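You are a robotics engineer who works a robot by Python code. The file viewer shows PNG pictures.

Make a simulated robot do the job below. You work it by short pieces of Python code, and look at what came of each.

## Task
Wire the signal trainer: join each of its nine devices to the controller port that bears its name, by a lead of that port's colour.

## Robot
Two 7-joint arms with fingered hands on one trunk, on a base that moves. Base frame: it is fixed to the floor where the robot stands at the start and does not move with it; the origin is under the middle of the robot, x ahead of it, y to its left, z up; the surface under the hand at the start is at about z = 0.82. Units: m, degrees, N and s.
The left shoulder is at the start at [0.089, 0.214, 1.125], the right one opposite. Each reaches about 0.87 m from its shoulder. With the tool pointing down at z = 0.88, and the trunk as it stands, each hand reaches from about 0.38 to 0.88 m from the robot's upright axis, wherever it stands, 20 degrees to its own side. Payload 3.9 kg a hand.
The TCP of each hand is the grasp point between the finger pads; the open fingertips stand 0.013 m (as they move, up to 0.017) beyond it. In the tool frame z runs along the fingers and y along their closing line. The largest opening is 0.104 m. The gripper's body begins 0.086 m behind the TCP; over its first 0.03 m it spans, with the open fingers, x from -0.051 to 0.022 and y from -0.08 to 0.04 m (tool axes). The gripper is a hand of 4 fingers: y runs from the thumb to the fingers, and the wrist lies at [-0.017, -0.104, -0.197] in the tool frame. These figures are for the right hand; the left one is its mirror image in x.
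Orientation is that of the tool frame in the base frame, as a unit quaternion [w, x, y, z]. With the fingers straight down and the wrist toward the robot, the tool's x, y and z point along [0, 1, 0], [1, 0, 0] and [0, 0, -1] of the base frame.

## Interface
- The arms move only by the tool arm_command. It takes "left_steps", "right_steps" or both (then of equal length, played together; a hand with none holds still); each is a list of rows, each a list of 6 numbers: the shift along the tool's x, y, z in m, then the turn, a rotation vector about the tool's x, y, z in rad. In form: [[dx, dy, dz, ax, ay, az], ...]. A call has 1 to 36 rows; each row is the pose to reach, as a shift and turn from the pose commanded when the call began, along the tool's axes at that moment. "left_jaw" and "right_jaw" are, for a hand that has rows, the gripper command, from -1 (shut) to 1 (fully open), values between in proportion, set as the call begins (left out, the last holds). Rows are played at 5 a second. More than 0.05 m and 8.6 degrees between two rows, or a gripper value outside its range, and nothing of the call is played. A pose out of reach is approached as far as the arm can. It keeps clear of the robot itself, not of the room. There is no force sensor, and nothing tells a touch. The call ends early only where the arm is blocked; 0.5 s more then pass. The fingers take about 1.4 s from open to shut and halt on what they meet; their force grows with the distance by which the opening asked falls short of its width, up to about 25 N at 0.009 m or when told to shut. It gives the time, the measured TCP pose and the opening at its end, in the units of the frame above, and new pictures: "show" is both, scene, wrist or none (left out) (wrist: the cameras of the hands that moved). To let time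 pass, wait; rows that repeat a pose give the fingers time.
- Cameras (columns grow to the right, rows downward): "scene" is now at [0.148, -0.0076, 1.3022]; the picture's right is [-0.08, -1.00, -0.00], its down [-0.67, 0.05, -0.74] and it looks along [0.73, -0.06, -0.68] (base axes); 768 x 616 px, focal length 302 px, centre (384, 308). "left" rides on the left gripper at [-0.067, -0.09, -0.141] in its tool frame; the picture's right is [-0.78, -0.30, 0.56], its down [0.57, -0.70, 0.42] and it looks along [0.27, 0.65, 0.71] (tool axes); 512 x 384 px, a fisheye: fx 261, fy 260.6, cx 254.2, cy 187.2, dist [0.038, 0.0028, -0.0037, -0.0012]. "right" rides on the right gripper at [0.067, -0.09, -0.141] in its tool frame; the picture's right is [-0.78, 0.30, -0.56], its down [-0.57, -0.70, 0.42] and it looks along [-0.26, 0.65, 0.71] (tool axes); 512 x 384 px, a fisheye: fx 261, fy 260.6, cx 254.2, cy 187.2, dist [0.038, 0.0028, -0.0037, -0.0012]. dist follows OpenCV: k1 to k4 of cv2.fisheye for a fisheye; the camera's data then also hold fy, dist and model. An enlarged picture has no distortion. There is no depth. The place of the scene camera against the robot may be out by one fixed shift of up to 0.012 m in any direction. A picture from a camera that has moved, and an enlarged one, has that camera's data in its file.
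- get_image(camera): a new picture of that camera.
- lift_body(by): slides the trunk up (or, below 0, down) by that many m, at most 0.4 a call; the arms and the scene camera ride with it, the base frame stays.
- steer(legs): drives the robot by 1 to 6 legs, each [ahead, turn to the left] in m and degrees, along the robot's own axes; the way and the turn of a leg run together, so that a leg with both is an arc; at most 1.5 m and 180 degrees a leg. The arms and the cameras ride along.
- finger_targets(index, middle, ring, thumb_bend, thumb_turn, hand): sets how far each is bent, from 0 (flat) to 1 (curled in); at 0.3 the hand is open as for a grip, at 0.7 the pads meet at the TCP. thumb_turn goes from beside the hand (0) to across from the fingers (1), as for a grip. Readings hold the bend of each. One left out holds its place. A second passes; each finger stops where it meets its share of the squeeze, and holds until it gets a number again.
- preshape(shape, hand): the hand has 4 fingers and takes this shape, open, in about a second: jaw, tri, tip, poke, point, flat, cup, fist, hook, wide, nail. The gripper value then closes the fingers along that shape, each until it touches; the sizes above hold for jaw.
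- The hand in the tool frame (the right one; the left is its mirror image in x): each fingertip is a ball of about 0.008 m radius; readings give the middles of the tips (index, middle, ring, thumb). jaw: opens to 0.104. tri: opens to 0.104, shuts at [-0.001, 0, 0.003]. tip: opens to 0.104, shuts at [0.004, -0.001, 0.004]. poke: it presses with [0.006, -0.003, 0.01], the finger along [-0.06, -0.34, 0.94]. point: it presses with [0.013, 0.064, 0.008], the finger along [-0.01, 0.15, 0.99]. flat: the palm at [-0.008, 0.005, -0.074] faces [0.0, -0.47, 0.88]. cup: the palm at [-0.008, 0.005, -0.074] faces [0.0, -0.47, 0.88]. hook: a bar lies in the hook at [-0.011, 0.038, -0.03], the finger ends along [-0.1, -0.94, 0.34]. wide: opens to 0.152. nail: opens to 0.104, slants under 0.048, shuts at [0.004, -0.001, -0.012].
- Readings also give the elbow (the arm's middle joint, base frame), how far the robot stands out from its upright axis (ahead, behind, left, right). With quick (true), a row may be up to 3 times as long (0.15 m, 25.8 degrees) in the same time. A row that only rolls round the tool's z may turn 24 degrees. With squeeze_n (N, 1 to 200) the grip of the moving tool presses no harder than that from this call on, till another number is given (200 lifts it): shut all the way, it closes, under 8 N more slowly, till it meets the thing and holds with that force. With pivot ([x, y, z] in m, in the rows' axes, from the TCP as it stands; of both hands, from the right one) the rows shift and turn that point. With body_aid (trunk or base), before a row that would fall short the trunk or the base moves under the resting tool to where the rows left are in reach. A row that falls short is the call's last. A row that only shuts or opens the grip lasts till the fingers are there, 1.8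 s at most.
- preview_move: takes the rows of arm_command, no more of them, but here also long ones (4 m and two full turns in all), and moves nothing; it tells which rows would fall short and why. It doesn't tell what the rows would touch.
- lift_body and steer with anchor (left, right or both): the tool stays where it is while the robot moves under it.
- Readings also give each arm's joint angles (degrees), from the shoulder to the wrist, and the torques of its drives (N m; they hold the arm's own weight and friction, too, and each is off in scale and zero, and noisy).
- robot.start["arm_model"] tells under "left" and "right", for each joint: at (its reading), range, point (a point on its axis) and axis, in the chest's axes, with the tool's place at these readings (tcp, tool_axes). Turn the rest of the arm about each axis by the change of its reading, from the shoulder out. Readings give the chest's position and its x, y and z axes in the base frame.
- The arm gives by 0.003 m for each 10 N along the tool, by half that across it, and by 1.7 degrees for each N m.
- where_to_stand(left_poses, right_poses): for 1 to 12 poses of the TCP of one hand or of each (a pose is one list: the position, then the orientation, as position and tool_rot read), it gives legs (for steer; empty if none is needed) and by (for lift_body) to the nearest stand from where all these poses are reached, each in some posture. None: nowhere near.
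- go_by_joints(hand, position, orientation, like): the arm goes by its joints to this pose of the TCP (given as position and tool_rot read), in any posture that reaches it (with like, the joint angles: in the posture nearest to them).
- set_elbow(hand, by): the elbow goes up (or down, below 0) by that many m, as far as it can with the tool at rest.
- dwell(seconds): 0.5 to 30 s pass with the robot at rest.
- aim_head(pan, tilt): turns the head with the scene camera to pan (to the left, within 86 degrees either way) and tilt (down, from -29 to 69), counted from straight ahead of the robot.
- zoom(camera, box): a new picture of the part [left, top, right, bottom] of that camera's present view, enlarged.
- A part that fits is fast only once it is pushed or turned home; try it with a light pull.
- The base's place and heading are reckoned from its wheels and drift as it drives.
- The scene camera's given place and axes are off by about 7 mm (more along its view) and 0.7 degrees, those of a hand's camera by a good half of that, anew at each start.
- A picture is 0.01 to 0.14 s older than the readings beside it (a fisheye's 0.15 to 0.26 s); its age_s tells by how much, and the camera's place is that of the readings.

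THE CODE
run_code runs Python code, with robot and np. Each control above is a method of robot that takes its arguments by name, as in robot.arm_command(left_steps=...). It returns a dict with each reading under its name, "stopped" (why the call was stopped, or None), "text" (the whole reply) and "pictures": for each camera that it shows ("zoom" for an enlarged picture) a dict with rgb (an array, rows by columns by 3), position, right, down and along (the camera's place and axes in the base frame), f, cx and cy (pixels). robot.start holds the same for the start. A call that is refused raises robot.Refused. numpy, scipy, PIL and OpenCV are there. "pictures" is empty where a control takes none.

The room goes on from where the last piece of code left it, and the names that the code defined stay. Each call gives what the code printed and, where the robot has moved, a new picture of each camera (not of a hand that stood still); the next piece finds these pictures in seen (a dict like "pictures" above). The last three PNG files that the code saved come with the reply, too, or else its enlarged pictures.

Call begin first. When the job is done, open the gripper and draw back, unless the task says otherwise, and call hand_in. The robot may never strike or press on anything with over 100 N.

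Request:
begin()

```text
The code runs in /workdir/runs/start0.
time: 0.0
left_position: [0.6244, -0.002, 1.2412]
left_tool_rot: [0.0, 0.708, 0.707, 0.0]
left_width: 0.1039
left_shape: jaw
left_bend: [0.3, 0.3, 0.3, 0.3, 0.98]
left_fingertips: [[-0.0123, 0.0589, 0.0031], [0.0117, 0.06, 0.0036], [0.0353, 0.0602, 0.0002], [-0.0003, -0.0599, 0.0014]]
left_joint angles: [115.0, 38.2, -61.2, 52.8, -102.5, 94.6, -141.5]
left_joint torques: [20.96, 5.23, 7.48, 0.15, 0.09, -0.69, 0.36]
left_elbow: [0.336, 0.25, 1.2723]
right_position: [0.4586, -0.3654, 1.2134]
right_tool_rot: [0.0, 0.707, 0.708, 0.001]
right_width: 0.1039
right_shape: jaw
right_bend: [0.3, 0.3, 0.3, 0.3, 0.98]
right_fingertips: [[0.0126, 0.0583, 0.0034], [-0.0113, 0.0602, 0.0042], [-0.0351, 0.0593, 0.0002], [0.0, -0.0601, 0.0009]]
right_joint angles: [45.6, 79.3, 14.0, 115.6, 85.8, -115.0, 36.1]
right_joint torques: [8.21, 5.97, 7.07, -1.25, -0.62, 0.4, -0.07]
right_elbow: [0.1963, -0.4892, 1.1102]
trunk travel left (down, up): [-0.55, 0.39]
robot x, y, heading: [-0.0016, 0.0018, 0.4]
stands out: [0.702, 0.235, 0.326, 0.566]
chest position: [0.0003, 0.0005, 1.0963]
chest axes: [[1.0, 0.0, -0.0002], [0.0, 1.0, 0.0001], [0.0002, -0.0001, 1.0]]
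head pan, tilt: [-4.3, 42.5]
at 0 s; pictures: scene, right, left
```

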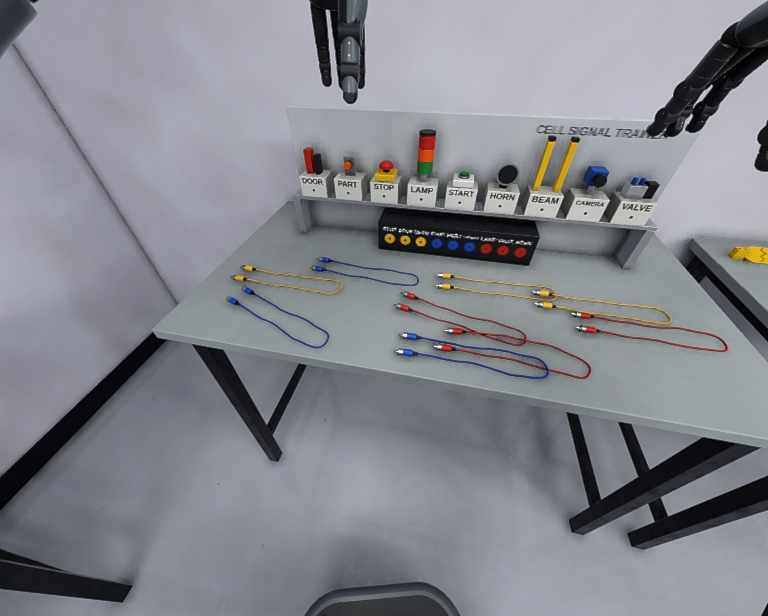

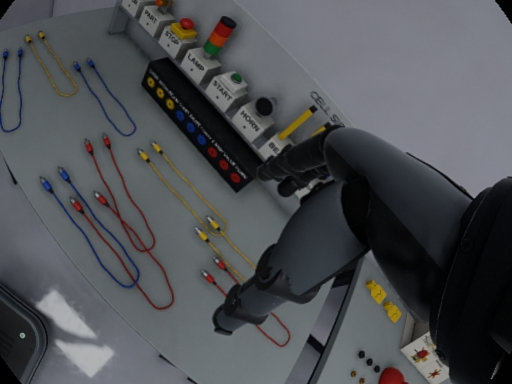

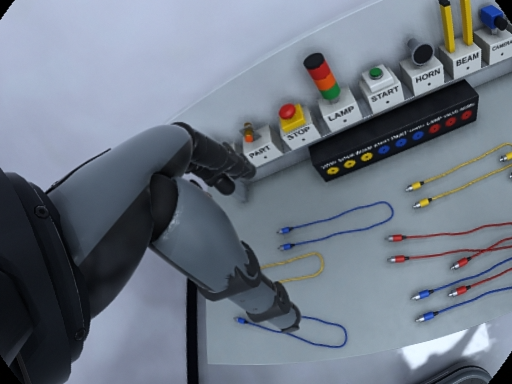

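```python
import json
print({k:(v if k not in('pictures','text') else None) for k,v in robot.start.items()})
for c,p in robot.start['pictures'].items():
    print(c,{k:v for k,v in p.items() if k!='rgb'})
z1=robot.zoom(camera='scene',box=[370,170,550,280])
z2=robot.zoom(camera='scene',box=[280,120,480,240])
z3=robot.zoom(camera='scene',box=[480,120,680,260])
```

```text
{'stopped': None, 'text': None, 'time': 0.0, 'left_position': [0.6244, -0.002, 1.2412], 'left_tool_rot': [0.0, 0.708, 0.707, 0.0], 'left_width': 0.1039, 'left_shape': 'jaw', 'left_bend': [0.3, 0.3, 0.3, 0.3, 0.98], 'left_fingertips': [[-0.0123, 0.0589, 0.0031], [0.0117, 0.06, 0.0036], [0.0353, 0.0602, 0.0002], [-0.0003, -0.0599, 0.0014]], 'left_joint angles': [115.0, 38.2, -61.2, 52.8, -102.5, 94.6, -141.5], 'left_joint torques': [20.96, 5.23, 7.48, 0.15, 0.09, -0.69, 0.36], 'left_elbow': [0.336, 0.25, 1.2723], 'right_position': [0.4586, -0.3654, 1.2134], 'right_tool_rot': [0.0, 0.707, 0.708, 0.001], 'right_width': 0.1039, 'right_shape': 'jaw', 'right_bend': [0.3, 0.3, 0.3, 0.3, 0.98], 'right_fingertips': [[0.0126, 0.0583, 0.0034], [-0.0113, 0.0602, 0.0042], [-0.0351, 0.0593, 0.0002], [0.0, -0.0601, 0.0009]], 'right_joint angles': [45.6, 79.3, 14.0, 115.6, 85.8, -115.0, 36.1], 'right_joint torques': [8.21, 5.97, 7.07, -1.25, -0.62, 0.4, -0.07], 'right_elbow': [0.1963, -0.4892, 1.1102], 'trunk travel left (down, up)': [-0.55, 0.39], 'robot x, y, heading': [-0.0016, 0.0018, 0.4], 'stands out': [0.702, 0.235, 0.326, 0.566], 'chest position': [0.0003, 0.0005, 1.0963], 'chest axes': [[1.0, 0.0, -0.0002], [0.0, 1.0, 0.0001], [0.0002, -0.0001, 1.0]], 'head pan, tilt': [-4.3, 42.5], 'pictures': None, 'arm_model': {'left': {'at': [115.01, 38.18, -61.16, 52.82, -102.47, 94.56, -141.51], 'range': [[-66.0, 170.0], [-23.0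, 147.0], [-147.0, 147.0], [2.0, 144.0], [-164.0, 164.0], [-115.0, 115.0], [-172.0, 172.0]], 'point': [[0.0698, 0.1537, 0.0001], [0.0884, 0.2146, 0.028], [0.1618, 0.2341, 0.0699], [0.3354, 0.2515, 0.1767], [0.4168, 0.2063, 0.2409], [0.5195, 0.0144, 0.3414], [0.5527, 0.0144, 0.2975]], 'axis': [[0.0001, -0.9554, -0.2954], [-0.423, -0.2677, 0.8657], [-0.846, -0.2257, -0.4831], [0.5272, -0.2174, -0.8215], [-0.5753, 0.6202, -0.5333], [0.4968, 0.7829, 0.3745], [-0.602, 0.0, 0.7985]], 'slides': [False, False, False, False, False, False, False], 'tcp': [0.624, -0.0024, 0.1449], 'tool_axes': [[-0.0001, 1.0, -0.0002], [1.0, 0.0001, 0.0002], [0.0002, -0.0002, -1.0]]}, 'right': {'at': [45.6, 79.32, 13.99, 115.55, 85.83, -115.01, 36.05], 'range': [[-66.0, 170.0], [-23.0, 147.0], [-147.0, 147.0], [2.0, 144.0], [-164.0, 164.0], [-115.0, 115.0], [-172.0, 172.0]], 'point': [[0.0698, -0.1534, 0.0001], [0.0845, -0.2211, 0.006], [0.1134, -0.3027, 0.0016], [0.1967, -0.4891, 0.0162], [0.2485, -0.4544, 0.1106], [0.354, -0.3805, 0.3128], [0.3871, -0.3805, 0.2689]], 'axis': [[-0.0001, -0.9553, 0.2956], [-0.6996, -0.2112, -0.6826], [0.334, -0.9412, -0.051], [-0.7821, -0.3069, 0.5422], [0.3305, 0.5334, 0.7787], [0.47, -0.8085, 0.3543], [0.6019, 0.0, -0.7985]], 'slides': [False, False, False, False, False, False, False], 'tcp': [0.4585, -0.3637, 0.1163], 'tool_axes': [[0.0, 1.0, 0.0], [1.0, 0.0, 0.0002], [0.0002, 0.0, -1.0]]}}}
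scene {'position': array([ 0.148 , -0.0076,  1.3022]), 'right': array([-7.560e-02, -9.971e-01, -1.000e-04]), 'down': array([-0.6741,  0.0512, -0.7369]), 'along': array([ 0.7348, -0.0556, -0.676 ]), 'f': 301.9, 'cx': 384.0, 'cy': 308.0, 'age_s': 0.033}
right {'position': array([ 0.3688, -0.2955,  1.3539]), 'right': array([ 0.2948, -0.7759,  0.5577]), 'down': array([-0.7019, -0.5719, -0.4246]), 'along': array([ 0.6484, -0.2664, -0.7132]), 'f': 261.0, 'cx': 254.2, 'cy': 187.2, 'fy': 260.6, 'dist': array([ 0.038 ,  0.0028, -0.0037, -0.0012]), 'model': 'fisheye', 'age_s': 0.215}
left {'position': array([ 0.5343, -0.0694,  1.3833]), 'right': array([-0.2958, -0.7763, -0.5566]), 'down': array([-0.7017,  0.572 , -0.4248]), 'along': array([ 0.6482,  0.265 , -0.714 ]), 'f': 261.0, 'cx': 254.2, 'cy': 187.2, 'fy': 260.6, 'dist': array([ 0.038 ,  0.0028, -0.0037, -0.0012]), 'model': 'fisheye', 'age_s': 0.172}
at 0 s; pictures: 002_zoom.png, 003_zoom.png, 004_zoom.png
```

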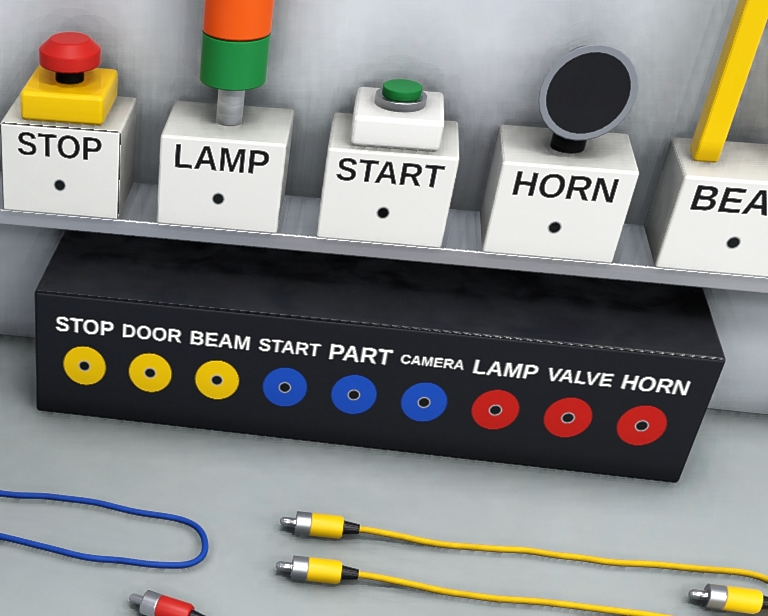

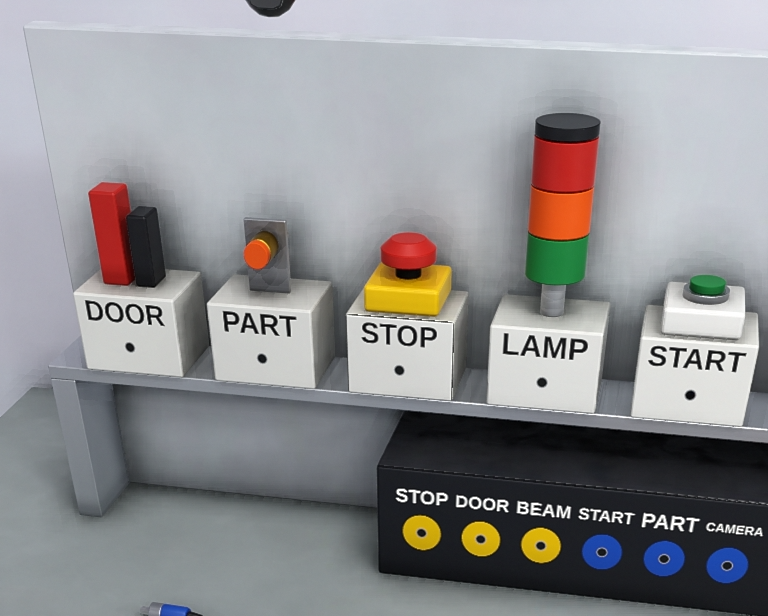

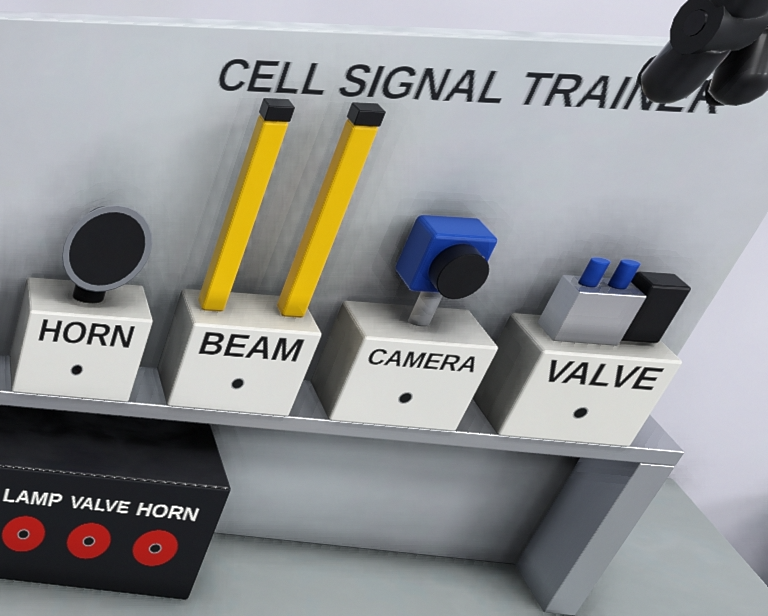

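```python
z4=robot.zoom(camera='scene',box=[215,240,365,360])
z5=robot.zoom(camera='scene',box=[380,260,605,400])
z6=robot.zoom(camera='scene',box=[520,260,740,380])
for z in (z1,z4): print({k:v for k,v in z['pictures']['zoom'].items() if k!='rgb'}, z['pictures']['zoom']['rgb'].shape)
print(z4['text'])
import os,time; print(os.getcwd(), os.listdir('.'))
```

```text
{'position': array([ 0.148 , -0.0076,  1.3022]), 'right': array([-7.560e-02, -9.971e-01, -1.000e-04]), 'down': array([-0.6741,  0.0512, -0.7369]), 'along': array([ 0.7348, -0.0556, -0.676 ]), 'f': 1288.1, 'cx': 59.7, 'cy': 662.1, 'age_s': 0.033} (616, 768, 3)
{'position': array([ 0.148 , -0.0076,  1.3022]), 'right': array([-7.560e-02, -9.971e-01, -1.000e-04]), 'down': array([-0.6741,  0.0512, -0.7369]), 'along': array([ 0.7348, -0.0556, -0.676 ]), 'f': 1545.8, 'cx': 865.3, 'cy': 349.0, 'age_s': 0.033} (616, 768, 3)
5.12 times; it has an f, cx and cy of its own
/workdir/runs/start0 ['now.json', '.link', '.new', '.mark', '.shown', 'printed.txt', 'pics']
at 0 s; pictures: 005_zoom.png, 006_zoom.png, 007_zoom.png
```

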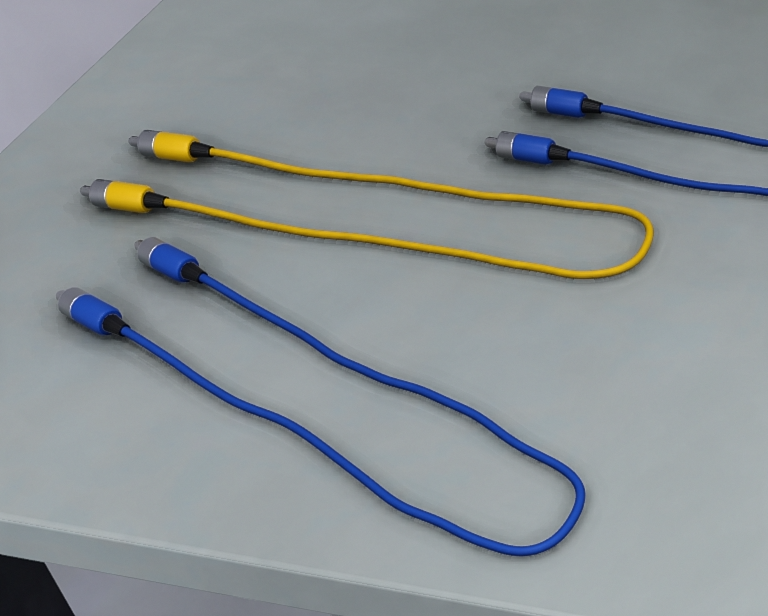

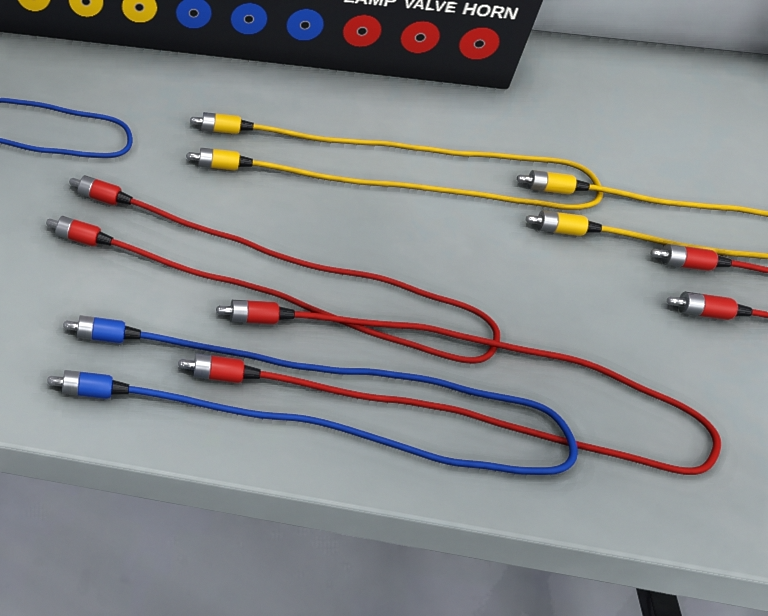

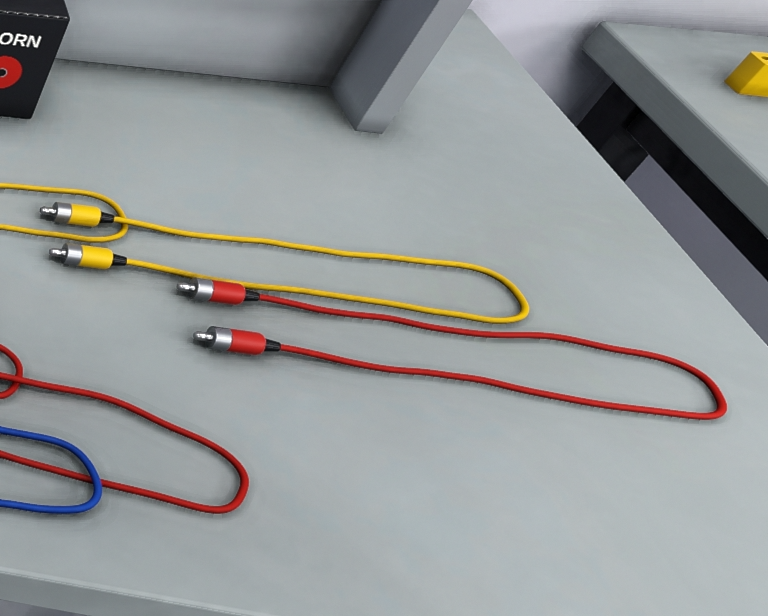

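```python
lib=r'''
import numpy as np, cv2
from PIL import Image, ImageDraw
from scipy.spatial.transform import Rotation as Rot
np.set_printoptions(precision=4,suppress=True,linewidth=160)
def camR(p):
    M=np.array([p['right'],p['down'],p['along']],float).T
    u,s,vt=np.linalg.svd(M); return u@vt
def ray(p,u,v):
    x=(u-p['cx'])/p['f']; y=(v-p['cy'])/p.get('fy',p['f'])
    if p.get('model')=='fisheye':
        rd=np.hypot(x,y); k=p['dist']; th=rd
        for _ in range(20):
            f=th*(1+k[0]*th**2+k[1]*th**4+k[2]*th**6+k[3]*th**8)-rd
            df=1+3*k[0]*th**2+5*k[1]*th**4+7*k[2]*th**6+9*k[3]*th**8
            th-=f/df
        d=np.array([x/rd*np.sin(th),y/rd*np.sin(th),np.cos(th)]) if rd>1e-9 else np.array([0,0,1.])
    else:
        d=np.array([x,y,1.]); d/=np.linalg.norm(d)
    return np.array(p['position'],float),camR(p)@d
def proj(p,X):
    c=camR(p).T@(np.array(X,float)-p['position'])
    if p.get('model')=='fisheye':
        r=np.hypot(c[0],c[1]); th=np.arctan2(r,c[2]); k=p['dist']
        rd=th*(1+k[0]*th**2+k[1]*th**4+k[2]*th**6+k[3]*th**8)
        return np.array([p['cx']+p['f']*rd*c[0]/max(r,1e-12),p['cy']+p['fy']*rd*c[1]/max(r,1e-12)])
    return np.array([p['cx']+p['f']*c[0]/c[2],p['cy']+p.get('fy',p['f'])*c[1]/c[2]])
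def onz(p,u,v,z):
    o,d=ray(p,u,v); return o+d*(z-o[2])/d[2]
def onplane(p,u,v,P,n):
    o,d=ray(p,u,v); return o+d*(np.dot(np.array(P)-o,n)/np.dot(d,n))
def tri(obs):
    A=np.zeros((3,3));b=np.zeros(3);rs=[]
    for p,u,v in obs:
        o,d=ray(p,u,v);M=np.eye(3)-np.outer(d,d);A+=M;b+=M@o;rs.append((o,M))
    X=np.linalg.solve(A,b)
    return X,np.array([np.linalg.norm(M@(X-o)) for o,M in rs])
def q2R(q): return Rot.from_quat([q[1],q[2],q[3],q[0]]).as_matrix()
def R2q(R):
    q=Rot.from_matrix(R).as_quat(); return [float(q[3]),float(q[0]),float(q[1]),float(q[2])]
def unit(v):
    v=np.array(v,float); return v/np.linalg.norm(v)
def RV(axis,deg): return Rot.from_rotvec(unit(axis)*np.radians(deg)).as_matrix()
def save(img,name,scale=1):
    im=Image.fromarray(np.asarray(img).astype(np.uint8))
    if scale!=1: im=im.resize((int(im.width*scale),int(im.height*scale)),Image.BICUBIC)
    im.save(name)
'''
open('lib.py','w').write(lib); exec(lib)
S0=robot.start['pictures']
Z1,Z2,Z3,Z4,Z5,Z6=[z['pictures']['zoom'] for z in (z1,z2,z3,z4,z5,z6)]
print('port STOP',tri([(Z1,84.5,366),(S0['left'],333,171),(S0['right'],151,82)]))
print('port HORN',tri([(Z1,641.5,425.5),(S0['left'],466,115),(S0['right'],235,177)]))
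print('dev START',tri([(Z1,383,212.5),(S0['left'],386,102),(S0['right'],219,99)]))
print('dev PART',tri([(Z2,262,358),(S0['left'],264,159),(S0['right'],148,26)]))
print('plug blue',tri([(Z5,97,385),(S0['left'],429,316),(S0['right'],48,186)]))
print('plug yellow',tri([(Z5,228,124),(S0['left'],416,186),(S0['right'],159,150)]))
for nm,(p,a,b) in dict(b1=(Z5,(47,381),(128,390)),y=(Z5,(190,122),(253,127)),r=(Z6,(192,337),(281,347))).items():
    A=onz(p,*a,0.827);B=onz(p,*b,0.827);print(nm,A,B,np.linalg.norm(A-B))
for pt in [(153,330),(291,201),(768,449),(657,229)]: print(onz(S0['scene'],*pt,0.82))
```

```text
port STOP (array([ 0.8974, -0.0818,  0.8692]), array([0.0049, 0.0055, 0.006 ]))
port HORN (array([ 0.8007, -0.4147,  0.8691]), array([0.0046, 0.0065, 0.004 ]))
dev START (array([ 0.8911, -0.2617,  0.9663]), array([0.0079, 0.0081, 0.008 ]))
dev PART (array([0.9691, 0.0273, 0.9681]), array([0.009 , 0.009 , 0.0112]))
plug blue (array([ 0.5208, -0.0858,  0.8328]), array([0.0032, 0.0038, 0.0046]))
plug yellow (array([ 0.7604, -0.2178,  0.831 ]), array([0.0062, 0.0072, 0.0078]))
b1 [ 0.5342 -0.0565  0.827 ] [ 0.5239 -0.1031  0.827 ] 0.04769672575084146
y [ 0.7806 -0.1921  0.827 ] [ 0.7706 -0.2391  0.827 ] 0.04801530134490422
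r [ 0.5682 -0.4549  0.827 ] [ 0.5559 -0.5049  0.827 ] 0.051516648171511616
[0.6394 0.4623 0.82  ]
[1.307  0.2637 0.82  ]
[ 0.301 -0.622  0.82 ]
[ 0.9889 -0.9761  0.82  ]
at 0 s; pictures: none, as the robot has not moved
```

```python
lib2=r'''
ST={'r':None}
def upd(r):
    if r.get('stopped'): print('STOPPED:',r['stopped'])
    d=dict(ST['r'] or {}); d.update({k:v for k,v in r.items() if k not in('pictures',)}); ST['r']=d
    return r
def pose(h):
    r=ST['r']; return np.array(r[h+'_position'],float),q2R(r[h+'_tool_rot'])
def mkrows(p0,R0,wps,step=0.03,astep=7.0):
    rows=[];pa,Ra=p0,R0
    for pb,Rb in wps:
        pb=np.array(pb,float)
        rv=Rot.from_matrix(Ra.T@Rb).as_rotvec()
        n=max(1,int(np.ceil(max(np.linalg.norm(pb-pa)/step,np.degrees(np.linalg.norm(rv))/astep))))
        for i in range(1,n+1):
            t=i/n; p=pa+(pb-pa)*t; R=Ra@Rot.from_rotvec(rv*t).as_matrix()
            rows.append((p,R))
        pa,Ra=pb,Rb
    return rows
def rel(p0,R0,rows):
    return [[float(x) for x in list(R0.T@(p-p0))+list(Rot.from_matrix(R0.T@R).as_rotvec())] for p,R in rows]
def path(h,wps,step=0.03,astep=7.0,**kw):
    p0,R0=pose(h); rows=mkrows(p0,R0,wps,step,astep); r=None
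    while rows:
        n=min(36,len(rows))
        while n>1 and max(np.linalg.norm(Rot.from_matrix(R0.T@R).as_rotvec()) for p,R in rows[:n])>2.6: n-=1
        ch,rows=rows[:n],rows[n:]
        r=upd(robot.arm_command(**{h+'_steps':rel(p0,R0,ch)},**kw))
        pm,Rm=pose(h); e=np.linalg.norm(pm-ch[-1][0]); ea=np.degrees(np.linalg.norm(Rot.from_matrix(Rm.T@ch[-1][1]).as_rotvec()))
        if r.get('stopped') or e>0.006 or ea>3:
            print('path off: %.4f m %.1f deg'%(e,ea)); print(r['text'][:400]); r['bad']=True; return r
        p0,R0=ch[-1]
    return r
def goto(h,p,R=None,**kw):
    if R is None: R=pose(h)[1]
    return path(h,[(p,R)],**kw)
def shift(h,d,**kw):
    p,R=pose(h); return goto(h,p+np.array(d,float),R,**kw)
def prev(h,wps):
    p0,R0=pose(h); rows=mkrows(p0,R0,wps,0.15,30)
    return robot.preview_move(**{h+'_steps':rel(p0,R0,rows)})['text']
def status(h='right'):
    r=ST['r']; print(h,'p',r[h+'_position'],'q',r[h+'_tool_rot'],'w',r[h+'_width'],'J',r[h+'_joint angles'],'elbow',r[h+'_elbow'],'chest',r['chest position'])
RD=np.array([[0,1,0],[1,0,0],[0,0,-1.]]).T
def img(cam): return robot.get_image(camera=cam)['pictures'][cam]
def zoom(cam,box): return robot.zoom(camera=cam,box=[float(b) for b in box])['pictures']['zoom']
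'''
open('lib2.py','w').write(lib2); exec(lib2)
upd(robot.start)
print(prev('left',[([0.42,0.30,1.12],RD)]))
print(prev('right',[([0.42,-0.15,1.08],RD)]))
```

```text
every row is in reach
left fingertips at the last pose, as now bent (base frame): [[0.478, 0.287, 1.118], [0.479, 0.31, 1.117], [0.479, 0.334, 1.121], [0.359, 0.299, 1.12]]
every row is in reach
right fingertips at the last pose, as now bent (base frame): [[0.479, -0.137, 1.077], [0.48, -0.16, 1.076], [0.479, -0.184, 1.08], [0.36, -0.148, 1.079]]
at 0 s; pictures: scene
```

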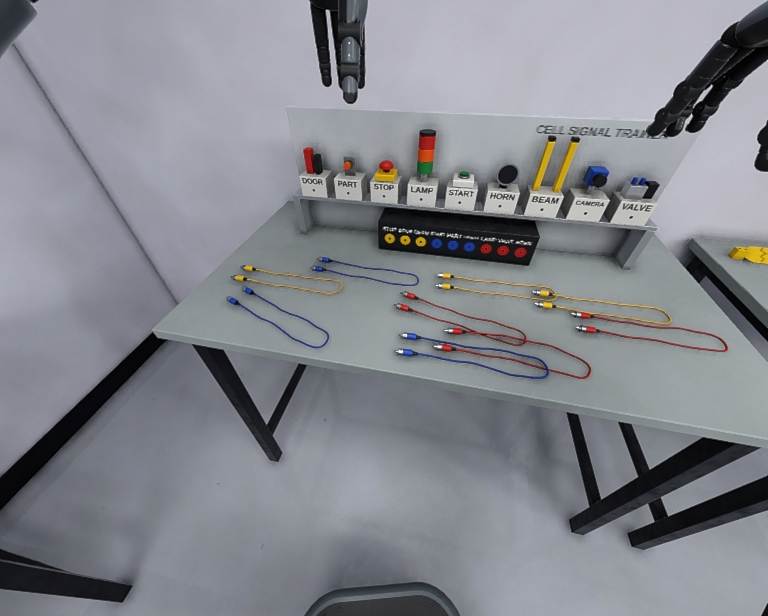

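```python
goto('left',[0.42,0.30,1.12],RD); status('left')
goto('right',[0.45,-0.13,1.05],RD); status('right')
CAL=[dict(h='left',pic=img('left'),pose=pose('left')),dict(h='right',pic=img('right'),pose=pose('right'))]
goto('right',[0.45,-0.13,1.05],RV([0,0,1],-70)@RD); status('right')
for sh in ['tri','nail','tip']:
    r=upd(robot.preshape(shape=sh,hand='right')); print(sh,r['right_bend'],r['right_fingertips'],r['right_width'])
    r=upd(robot.arm_command(right_steps=[[0]*6],right_jaw=-0.65)); print('  ',r['right_bend'],r['right_fingertips'],r['right_width'])
    z=zoom('scene',[350,100,650,340]); save(z['rgb'],f'sh_{sh}.png')
```

```text
left p [0.4186, 0.2991, 1.121] q [0.0, 0.708, 0.707, 0.0] w 0.1039 J [80.1, 125.4, -52.6, 121.8, -69.4, 71.5, -156.0] elbow [0.0251, 0.4792, 1.2259] chest [0.0005, 0.0005, 1.0963]
right p [0.4499, -0.1295, 1.0498] q [0.0, 0.707, 0.708, 0.001] w 0.1033 J [51.6, 56.6, -22.8, 143.8, 62.5, -114.4, 73.2] elbow [0.286, -0.422, 1.0372] chest [-0.0013, -0.0001, 1.0955]
right p [0.451, -0.1287, 1.0507] q [0.001, 0.985, 0.173, -0.002] w 0.1033 J [112.7, 63.9, -81.7, 129.3, 103.6, -115.3, 153.6] elbow [0.2878, -0.3697, 1.2647] chest [0.0001, 0.0001, 1.0974]
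tri [0.3, 0.3, 0.93, 0.3, 0.98] [[0.0126, 0.0583, 0.0034], [-0.0113, 0.0602, 0.0042], [-0.0296, -0.0067, -0.0512], [0.0, -0.0601, 0.0009]] 0.1034
   [0.64, 0.64, 0.95, 0.63, 1.0] [[0.0083, 0.0156, 0.004], [-0.0115, 0.0163, 0.0041], [-0.0299, -0.0071, -0.0538], [-0.0005, -0.0173, 0.0032]] 0.0184
nail [0.32, 0.92, 0.95, 0.36, 0.98] [[0.0124, 0.0575, 0.0031], [-0.0115, -0.003, -0.0442], [-0.0299, -0.0071, -0.0538], [0.0001, -0.0586, 0.0011]] 0.0915
   [0.73, 0.93, 0.95, 0.5, 1.0] [[0.0087, 0.0154, -0.0124], [-0.0113, -0.0025, -0.0464], [-0.0299, -0.0071, -0.0538], [-0.0006, -0.0181, -0.0135]] 0.0171
tip [0.32, 0.93, 0.95, 0.31, 0.98] [[0.0116, 0.0579, 0.003], [-0.0113, -0.0025, -0.0464], [-0.0299, -0.0071, -0.0538], [0.0006, -0.0583, 0.0021]] 0.097
   [0.64, 0.93, 0.95, 0.63, 1.0] [[0.0084, 0.015, 0.0038], [-0.0116, -0.0039, -0.0462], [-0.0299, -0.0071, -0.0538], [0.0003, -0.0177, 0.0032]] 0.0177
at 18 s; pictures: scene, right, left, sh_tri.png, sh_nail.png, sh_tip.png
```

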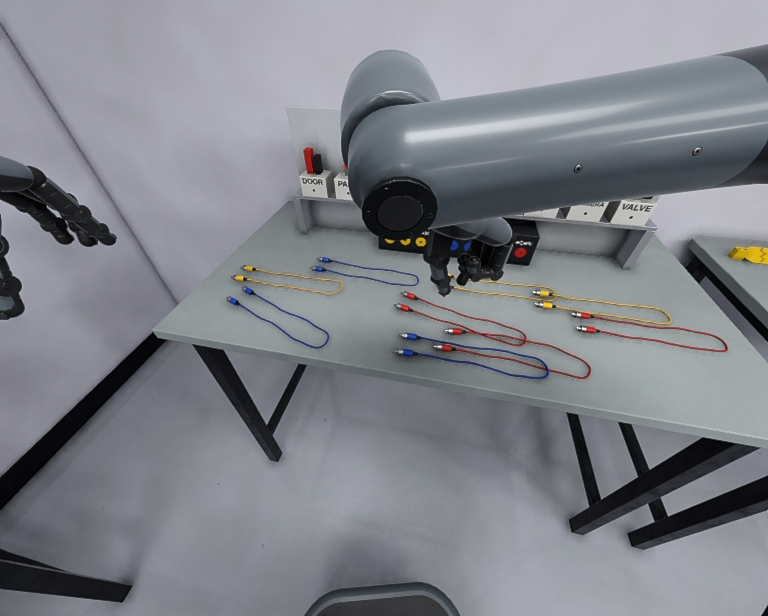

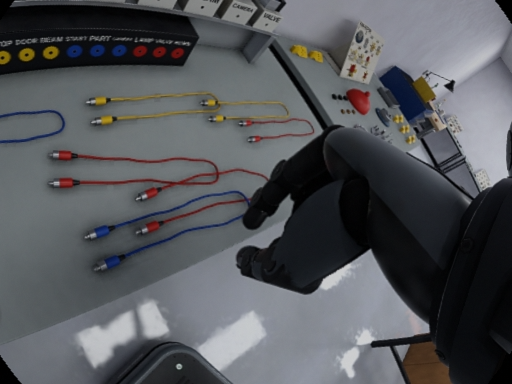

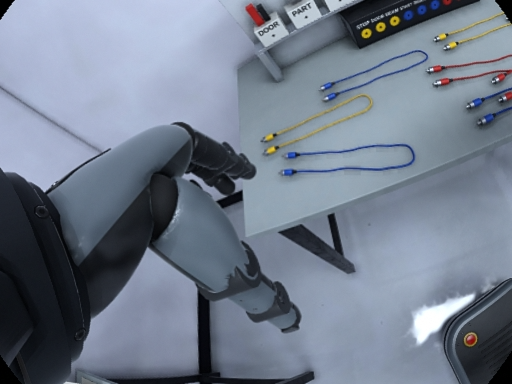

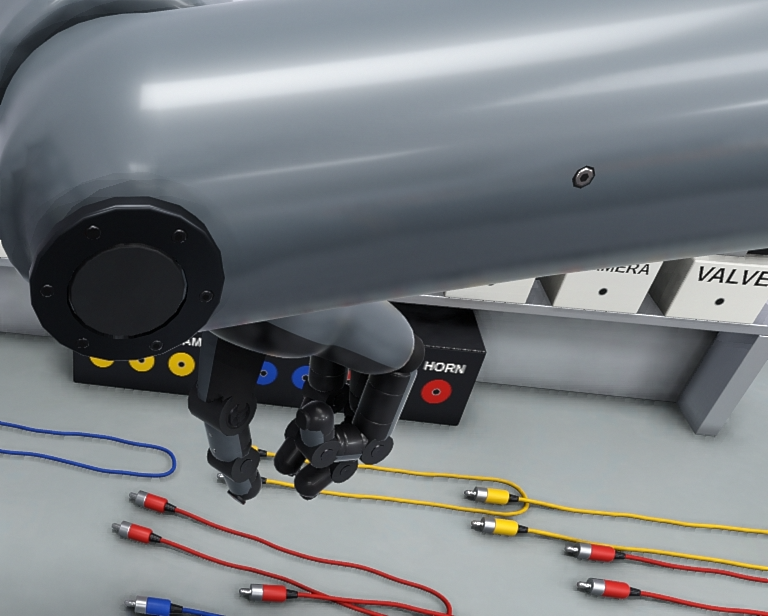

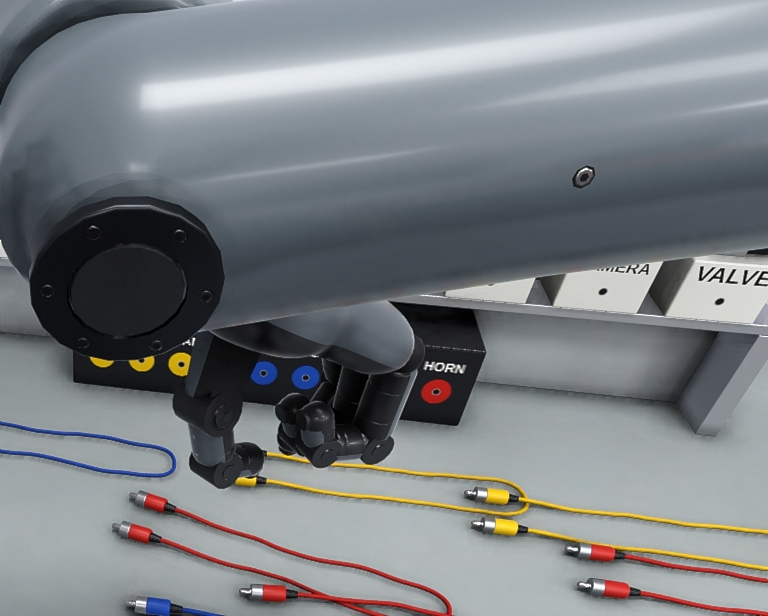

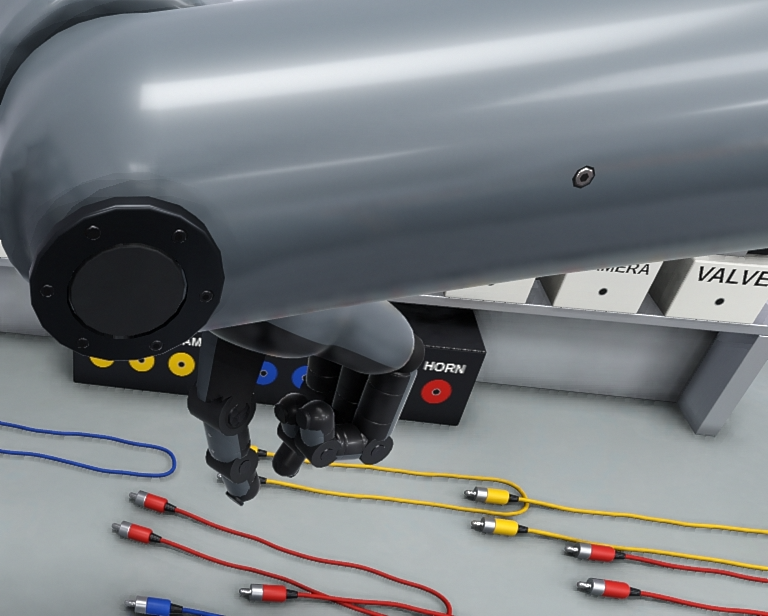

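```python
lib3=r'''
from scipy.optimize import least_squares
AM=robot.start['arm_model']
def fk(h,q,pts=False):
    m=AM[h]; R=np.eye(3); t=np.zeros(3); P=[]
    for i in range(7):
        a=unit(m['axis'][i]); c=np.array(m['point'][i]); P.append(R@c+t)
        Ri=Rot.from_rotvec(a*np.radians(q[i]-m['at'][i])).as_matrix()
        t=R@(c-Ri@c)+t; R=R@Ri
    p=R@np.array(m['tcp'])+t; Rt=R@np.array(m['tool_axes']).T
    return (p,Rt,np.array(P)) if pts else (p,Rt)
def ik(h,p,R,q0,chest=(0,0,1.096),marg=5):
    rg=np.array(AM[h]['range']); lo=rg[:,0]+marg; hi=rg[:,1]-marg; p=np.array(p)-np.array(chest)
    q0=np.clip(q0,lo+1e-3,hi-1e-3); mid=(lo+hi)/2
    def f(q):
        pp,RR=fk(h,q); return np.r_[(pp-p)*100,Rot.from_matrix(RR.T@R).as_rotvec()*30,0.15*((q-mid)/(hi-mid))**3]
    s=least_squares(f,q0,bounds=(lo,hi),max_nfev=60,x_scale=30)
    pp,RR,P=fk(h,s.x,True)
    return s.x,np.linalg.norm(pp-p),np.degrees(np.linalg.norm(Rot.from_matrix(RR.T@R).as_rotvec())),P[3]+chest
def Rgrip(yaw,tilt,roll=0):
    # plug axis at heading yaw; index side toward the pin
    R0=np.array([[1,0,0],[0,-1,0],[0,0,-1.]]).T
    return RV([0,0,1],yaw)@RV([1,0,0],roll)@RV([0,1,0],-tilt)@R0
'''
open('lib3.py','w').write(lib3); exec(lib3)
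print(fk('right',ST['r']['right_joint angles']),pose('right'))
print(Rgrip(0,35))
q0=np.array([60,50,-30,80,80,-70,100.])
for x in (0.62,0.70,0.76):
  for y in (0.1,-0.05,-0.2,-0.35,-0.5):
    for z,roll in ((0.87,0),(0.87,15),(0.965,0)):
        q,e,ea,el=ik('right',[x,y,z],Rgrip(0,35,roll),q0)
        print(x,y,z,roll,'q',q.round(),'e %.3f %.1f'%(e,ea),'elbow',el.round(2))
```

```text
(array([ 0.45  , -0.1292, -0.0479]), array([[ 0.9407,  0.3392, -0.0015],
       [ 0.3391, -0.9407, -0.0036],
       [-0.0026,  0.0029, -1.    ]])) (array([ 0.451 , -0.1291,  1.0487]), array([[ 0.9401,  0.3408, -0.0036],
       [ 0.3408, -0.9401, -0.0027],
       [-0.0043,  0.0013, -1.    ]]))
[[ 0.8192  0.      0.5736]
 [ 0.     -1.      0.    ]
 [ 0.5736  0.     -0.8192]]
0.62 0.1 0.87 0 q [  77.   -9.  -71.   48.   29. -110.  167.] e 0.024 0.7 elbow [ 0.33 -0.08  1.02]
0.62 0.1 0.87 15 q [  62.   -4.  -56.   68.   13. -110.  167.] e 0.013 1.2 elbow [ 0.33 -0.13  0.97]
0.62 0.1 0.965 0 q [ 100.   -3.  -84.   50.   61. -110.  167.] e 0.032 3.5 elbow [ 0.35 -0.08  1.13]
0.62 -0.05 0.87 0 q [  66.   29.  -73.   93.   30. -110.  167.] e 0.029 5.4 elbow [ 0.36 -0.28  1.01]
0.62 -0.05 0.87 15 q [  54.   28.  -58.  100.   23. -110.  167.] e 0.012 2.4 elbow [ 0.33 -0.29  0.96]
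0.62 -0.05 0.965 0 q [  87.   37.  -79.   97.   53. -110.  167.] e 0.034 7.1 elbow [ 0.37 -0.29  1.13]
0.62 -0.2 0.87 0 q [  57.   51.  -69.  111.   28. -110.  166.] e 0.000 0.0 elbow [ 0.31 -0.39  1.02]
0.62 -0.2 0.87 15 q [  35.   38.  -39.  111.   14. -109.  150.] e 0.000 0.0 elbow [ 0.26 -0.37  0.92]
0.62 -0.2 0.965 0 q [  75.   60.  -73.  116.   46. -110.  167.] e 0.004 1.0 elbow [ 0.31 -0.4   1.11]
0.62 -0.35 0.87 0 q [ 30.  59. -39. 112.  15. -99. 144.] e 0.000 0.0 elbow [ 0.21 -0.45  0.97]
0.62 -0.35 0.87 15 q [ 25.  60. -28. 113.  27. -93. 144.] e 0.000 0.0 elbow [ 0.2  -0.46  0.97]
0.62 -0.35 0.965 0 q [ 54.  78. -55. 119.  39. -99. 152.] e 0.000 0.0 elbow [ 0.23 -0.47  1.1 ]
0.62 -0.5 0.87 0 q [ 15.  62. -18. 102.  16. -82. 127.] e 0.000 0.0 elbow [ 0.16 -0.47  0.97]
0.62 -0.5 0.87 15 q [ 14.  55.  -6. 100.  26. -83. 120.] e 0.000 0.0 elbow [ 0.16 -0.45  0.94]
0.62 -0.5 0.965 0 q [ 24.  78. -22. 108.  33. -86. 130.] e 0.000 0.0 elbow [ 0.16 -0.5   1.05]
0.7 0.1 0.87 0 q [  97.  -18. -115.   23.   83.  -88.  164.] e 0.003 0.4 elbow [ 0.31 -0.03  1.08]
0.7 0.1 0.87 15 q [ 77.  -6. -62.  45.  28. -97. 166.] e 0.000 0.0 elbow [ 0.34 -0.1   1.03]
0.7 0.1 0.965 0 q [103. -10. -97.  31.  71. -97. 161.] e 0.000 0.0 elbow [ 0.33 -0.05  1.12]
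0.7 -0.05 0.87 0 q [  62.   13.  -59.   69.   12. -109.  154.] e 0.000 0.0 elbow [ 0.35 -0.21  0.98]
0.7 -0.05 0.87 15 q [  49.    1.  -31.   72.  -10. -104.  141.] e 0.000 0.0 elbow [ 0.31 -0.18  0.92]
0.7 -0.05 0.965 0 q [  89.   27.  -81.   80.   51. -108.  167.] e 0.000 0.0 elbow [ 0.38 -0.24  1.12]
0.7 -0.2 0.87 0 q [  51.   34.  -52.   87.   12. -105.  147.] e 0.000 0.0 elbow [ 0.32 -0.33  0.97]
0.7 -0.2 0.87 15 q [  46.   34.  -41.   92.   17. -100.  147.] e 0.000 0.0 elbow [ 0.3  -0.34  0.95]
0.7 -0.2 0.965 0 q [  83.   52.  -81.   97.   48. -101.  163.] e 0.000 0.0 elbow [ 0.34 -0.36  1.13]
0.7 -0.35 0.87 0 q [ 38.  44. -36.  90.   8. -94. 133.] e 0.000 0.0 elbow [ 0.26 -0.39  0.95]
0.7 -0.35 0.87 15 q [ 35.  44. -27.  92.  19. -91. 133.] e 0.000 0.0 elbow [ 0.26 -0.4   0.94]
0.7 -0.35 0.965 0 q [ 59.  64. -56.  98.  34. -96. 144.] e 0.000 0.0 elbow [ 0.28 -0.43  1.07]
0.7 -0.5 0.87 0 q [ 32.  53. -25.  82.  13. -78. 122.] e 0.000 0.0 elbow [ 0.23 -0.43  0.96]
0.7 -0.5 0.87 15 q [ 32.  51. -16.  80.  25. -78. 117.] e 0.000 0.0 elbow [ 0.23 -0.43  0.96]
0.7 -0.5 0.965 0 q [ 40.  61. -27.  86.  23. -86. 120.] e 0.000 0.0 elbow [ 0.24 -0.45  1.01]
0.76 0.1 0.87 0 q [  97.  -16. -123.   21.   89.  -80.  161.] e 0.034 4.5 elbow [ 0.32 -0.04  1.08]
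0.76 0.1 0.87 15 q [  97.  -12. -113.   21.   89.  -74.  163.] e 0.015 2.0 elbow [ 0.33 -0.05  1.08]
0.76 0.1 0.965 0 q [ 105.  -13. -116.   21.   89.  -86.  155.] e 0.028 3.9 elbow [ 0.32 -0.04  1.12]
0.76 -0.05 0.87 0 q [ 69.   1. -50.  41.   5. -95. 146.] e 0.000 0.0 elbow [ 0.35 -0.15  1.  ]
0.76 -0.05 0.87 15 q [ 62.   3. -36.  52.   2. -94. 145.] e 0.000 0.0 elbow [ 0.34 -0.17  0.98]
0.76 -0.05 0.965 0 q [  79.    9.  -57.   50.   20. -104.  146.] e 0.000 0.0 elbow [ 0.37 -0.17  1.06]
0.76 -0.2 0.87 0 q [ 54.  20. -41.  65.  -0. -96. 136.] e 0.000 0.0 elbow [ 0.33 -0.26  0.96]
0.76 -0.2 0.87 15 q [ 52.  25. -37.  72.  12. -93. 139.] e 0.000 0.0 elbow [ 0.33 -0.29  0.96]
0.76 -0.2 0.965 0 q [  66.   30.  -50.   72.   17. -103.  138.] e 0.000 0.0 elbow [ 0.36 -0.29  1.03]
0.76 -0.35 0.87 0 q [ 46.  34. -33.  70.   3. -87. 127.] e 0.000 0.0 elbow [ 0.31 -0.34  0.95]
0.76 -0.35 0.87 15 q [ 46.  37. -28.  73.  17. -85. 128.] e 0.000 0.0 elbow [ 0.3  -0.36  0.96]
0.76 -0.35 0.965 0 q [ 58.  47. -44.  77.  21. -93. 131.] e 0.000 0.0 elbow [ 0.32 -0.37  1.03]
0.76 -0.5 0.87 0 q [ 44.  42. -24.  60.   7. -72. 116.] e 0.000 0.0 elbow [ 0.29 -0.38  0.97]
0.76 -0.5 0.87 15 q [ 46.  36.  -7.  56.  12. -74. 106.] e 0.000 0.0 elbow [ 0.3  -0.36  0.97]
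0.76 -0.5 0.965 0 q [ 52.  51. -31.  66.  19. -80. 115.] e 0.000 0.0 elbow [ 0.3  -0.4   1.02]
at 18 s; pictures: none, as the robot has not moved
```

```python
goto('right',[0.48,-0.33,1.05],RD); status('right')
CAL.append(dict(h='right',pic=img('right'),pose=pose('right')))
r=upd(robot.aim_head(pan=60,tilt=55)); L1=r['pictures']['scene']; save(L1['rgb'],'look1.png')
r=upd(robot.aim_head(pan=20,tilt=55)); L2=r['pictures']['scene']; save(L2['rgb'],'look2.png')
r=upd(robot.aim_head(pan=-15,tilt=45)); L3=r['pictures']['scene']
```

```text
right p [0.4767, -0.3298, 1.0518] q [0.003, 0.707, 0.707, 0.0] w 0.0171 J [57.2, 124.3, -42.3, 137.3, 97.1, -54.7, 43.7] elbow [0.046, -0.472, 1.2419] chest [-0.0002, -0.0003, 1.0971]
at 26 s; pictures: scene, right, look1.png, look2.png
```

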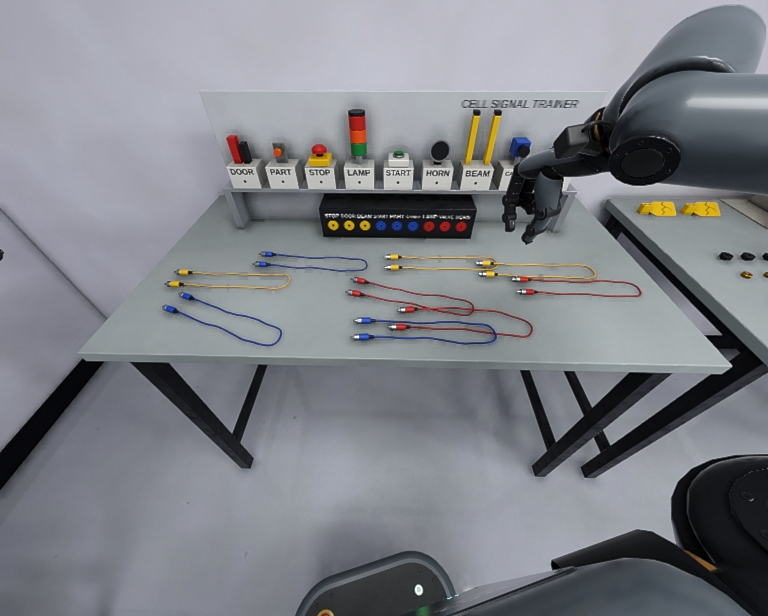

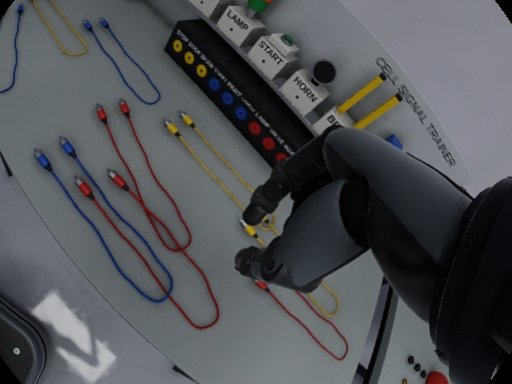

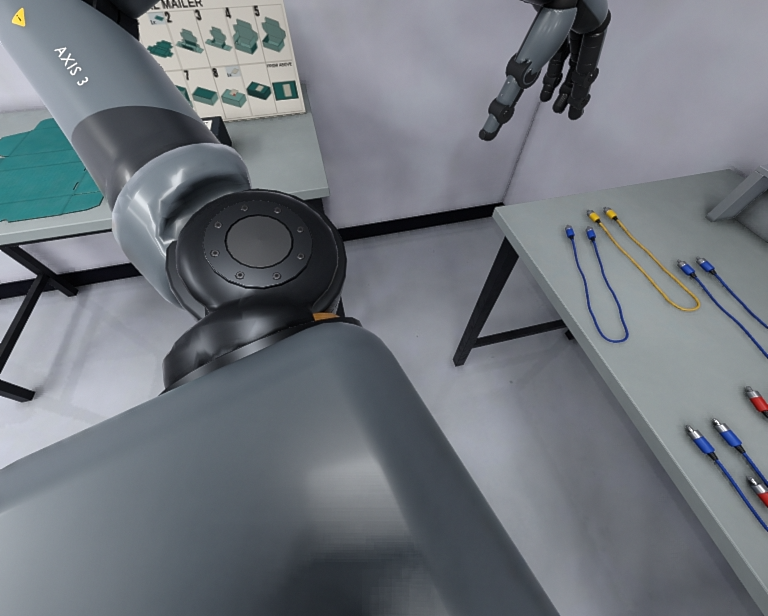

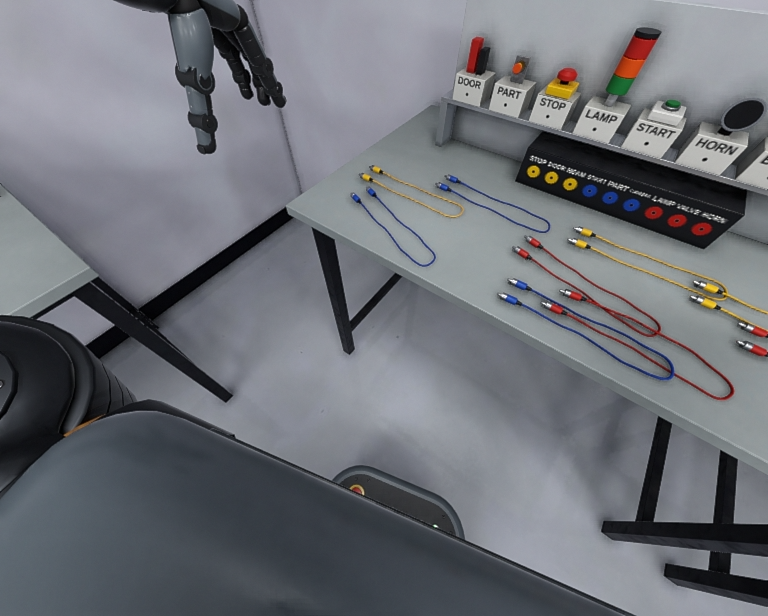

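```python
print('left bench corner',onz(L1,329,189,0.82),onz(L1,0,240,0.82),'tri',tri([(L1,329,189),(L2,97,271)]),'leg',onz(L2,230,400,0))
print('our corner',onz(L1,494,208,0.82),onz(L2,287,207,0.82),onz(L3,80,353,0.82),onz(L3,731,366,0.82),'leg',onz(L1,459,364,0),onz(L3,250,466,0),onz(L3,538,475,0))
print('wall',onz(L1,350,241,0),onz(L1,0,298,0))
print('base front',onz(L2,365,466,0.25),onz(L2,463,520,0.25))
def plen(p,pts,z=0.823):
    P=np.array([onz(p,u,v,z) for u,v in pts]); return np.linalg.norm(np.diff(P,axis=0),axis=1).sum().round(3),P[0].round(3),P[-1].round(3)
print('Y1',plen(Z4,[(213,152),(300,172),(400,181),(480,196),(620,209),(650,232),(625,266),(580,274),(400,243),(270,227),(166,202)]))
print('B1',plen(Z4,[(203,277),(330,355),(420,390),(490,420),(560,465),(582,495),(555,542),(510,550),(400,505),(290,425),(230,400),(126,331)]))
print('B2',plen(L3,[(276,254),(315,258),(360,259),(367,265),(360,270),(310,269),(270,265)]))
print('Y2',plen(Z5,[(253,127),(320,140),(440,152),(570,163),(600,185),(585,204),(540,206),(350,180),(253,162)]))
print('R1',plen(Z5,[(132,201),(200,231),(310,267),(380,276),(480,312),(497,340),(475,360),(400,340),(280,297),(180,268),(111,241)]))
print('R2',plen(Z5,[(294,314),(420,327),(580,358),(700,413),(717,440),(700,470),(570,445),(450,408),(330,394),(260,374)]))
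print('B3',plen(Z5,[(140,335),(290,367),(400,373),(545,403),(574,445),(550,470),(450,462),(310,419),(230,413),(129,389)]))
print('Y3',plen(Z6,[(114,218),(200,237),(350,255),(470,265),(510,285),(526,310),(500,320),(300,290),(200,277),(127,262)]))
print('R3',plen(Z6,[(261,297),(330,314),(490,334),(560,337),(680,364),(724,405),(705,416),(580,401),(470,378),(380,369),(281,347)]))
```

```text
left bench corner [0.3168 0.7474 0.82  ] [-0.3932  0.9367  0.82  ] tri (array([0.3801, 0.9389, 0.6817]), array([0.0061, 0.0061])) leg [0.2961 0.7888 0.    ]
our corner [0.6326 0.4758 0.82  ] [0.6343 0.463  0.82  ] [0.6377 0.4565 0.82  ] [ 0.2873 -0.7385  0.82  ] leg [0.6805 0.4055 0.    ] [0.6733 0.3872 0.    ] [ 0.3479 -0.7038  0.    ]
wall [0.6081 1.3871 0.    ] [-1.1943  1.9214  0.    ]
base front [0.2334 0.1281 0.25  ] [ 0.2015 -0.1803  0.25  ]
Y1 (np.float64(0.532), array([0.85 , 0.288, 0.823]), array([0.807, 0.301, 0.823]))
B1 (np.float64(0.535), array([0.744, 0.268, 0.823]), array([0.707, 0.294, 0.823]))
B2 (np.float64(0.527), array([0.877, 0.082, 0.823]), array([0.831, 0.098, 0.823]))
Y2 (np.float64(0.523), array([ 0.776, -0.241,  0.823]), array([ 0.733, -0.23 ,  0.823]))
R1 (np.float64(0.527), array([ 0.696, -0.134,  0.823]), array([ 0.656, -0.113,  0.823]))
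R2 (np.float64(0.526), array([ 0.58 , -0.218,  0.823]), array([ 0.533, -0.185,  0.823]))
B3 (np.float64(0.53), array([ 0.569, -0.118,  0.823]), array([ 0.528, -0.105,  0.823]))
Y3 (np.float64(0.52), array([ 0.688, -0.466,  0.823]), array([ 0.642, -0.453,  0.823]))
R3 (np.float64(0.513), array([ 0.603, -0.523,  0.823]), array([ 0.559, -0.509,  0.823]))
at 26 s; pictures: none, as the robot has not moved
```

```python
r=upd(robot.steer(legs=[[0,44.8],[0.30,0],[0,-61.5]]))
print(r['text'])
r=upd(robot.aim_head(pan=-15,tilt=40))
```

```text
time: 32.6
left_position: [0.694, 0.3796, 1.122]
left_tool_rot: [0.0, 0.802, 0.597, 0.0]
left_width: 0.1039
left_shape: jaw
left_bend: [0.3, 0.3, 0.3, 0.3, 0.98]
left_fingertips: [[-0.0123, 0.0589, 0.0031], [0.0117, 0.06, 0.0036], [0.0353, 0.0602, 0.0002], [-0.0003, -0.0599, 0.0014]]
left_joint angles: [82.9, 125.0, -55.1, 121.8, -70.1, 72.1, -155.9]
left_joint torques: [6.51, 2.38, 8.02, -2.63, 0.42, -0.84, 0.33]
left_elbow: [0.3727, 0.6611, 1.222]
right_position: [0.5739, -0.2416, 1.0524]
right_tool_rot: [0.002, 0.802, 0.597, 0.001]
right_width: 0.0171
right_shape: tip
right_bend: [0.63, 0.93, 0.95, 0.63, 1.0]
right_fingertips: [[0.0078, 0.0157, 0.0038], [-0.0114, -0.0028, -0.0454], [-0.0299, -0.0071, -0.0538], [0.0003, -0.0177, 0.0032]]
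right_joint angles: [57.2, 124.2, -42.3, 137.2, 97.2, -54.9, 43.8]
right_joint torques: [5.25, 3.76, 9.56, -5.48, -0.96, 0.23, 0.0]
right_elbow: [0.1169, -0.2573, 1.2423]
trunk travel left (down, up): [-0.55, 0.39]
robot x, y, heading: [0.2087, 0.2126, -16.9]
stands out: [0.522, 0.243, 0.557, 0.555]
chest position: [0.2094, 0.2115, 1.0977]
chest axes: [[0.9586, -0.2849, -0.0001], [0.2849, 0.9586, 0.0001], [0.0, -0.0001, 1.0]]
head pan, tilt: [-15.0, 45.0]
at 34 s; pictures: scene, right, left
```

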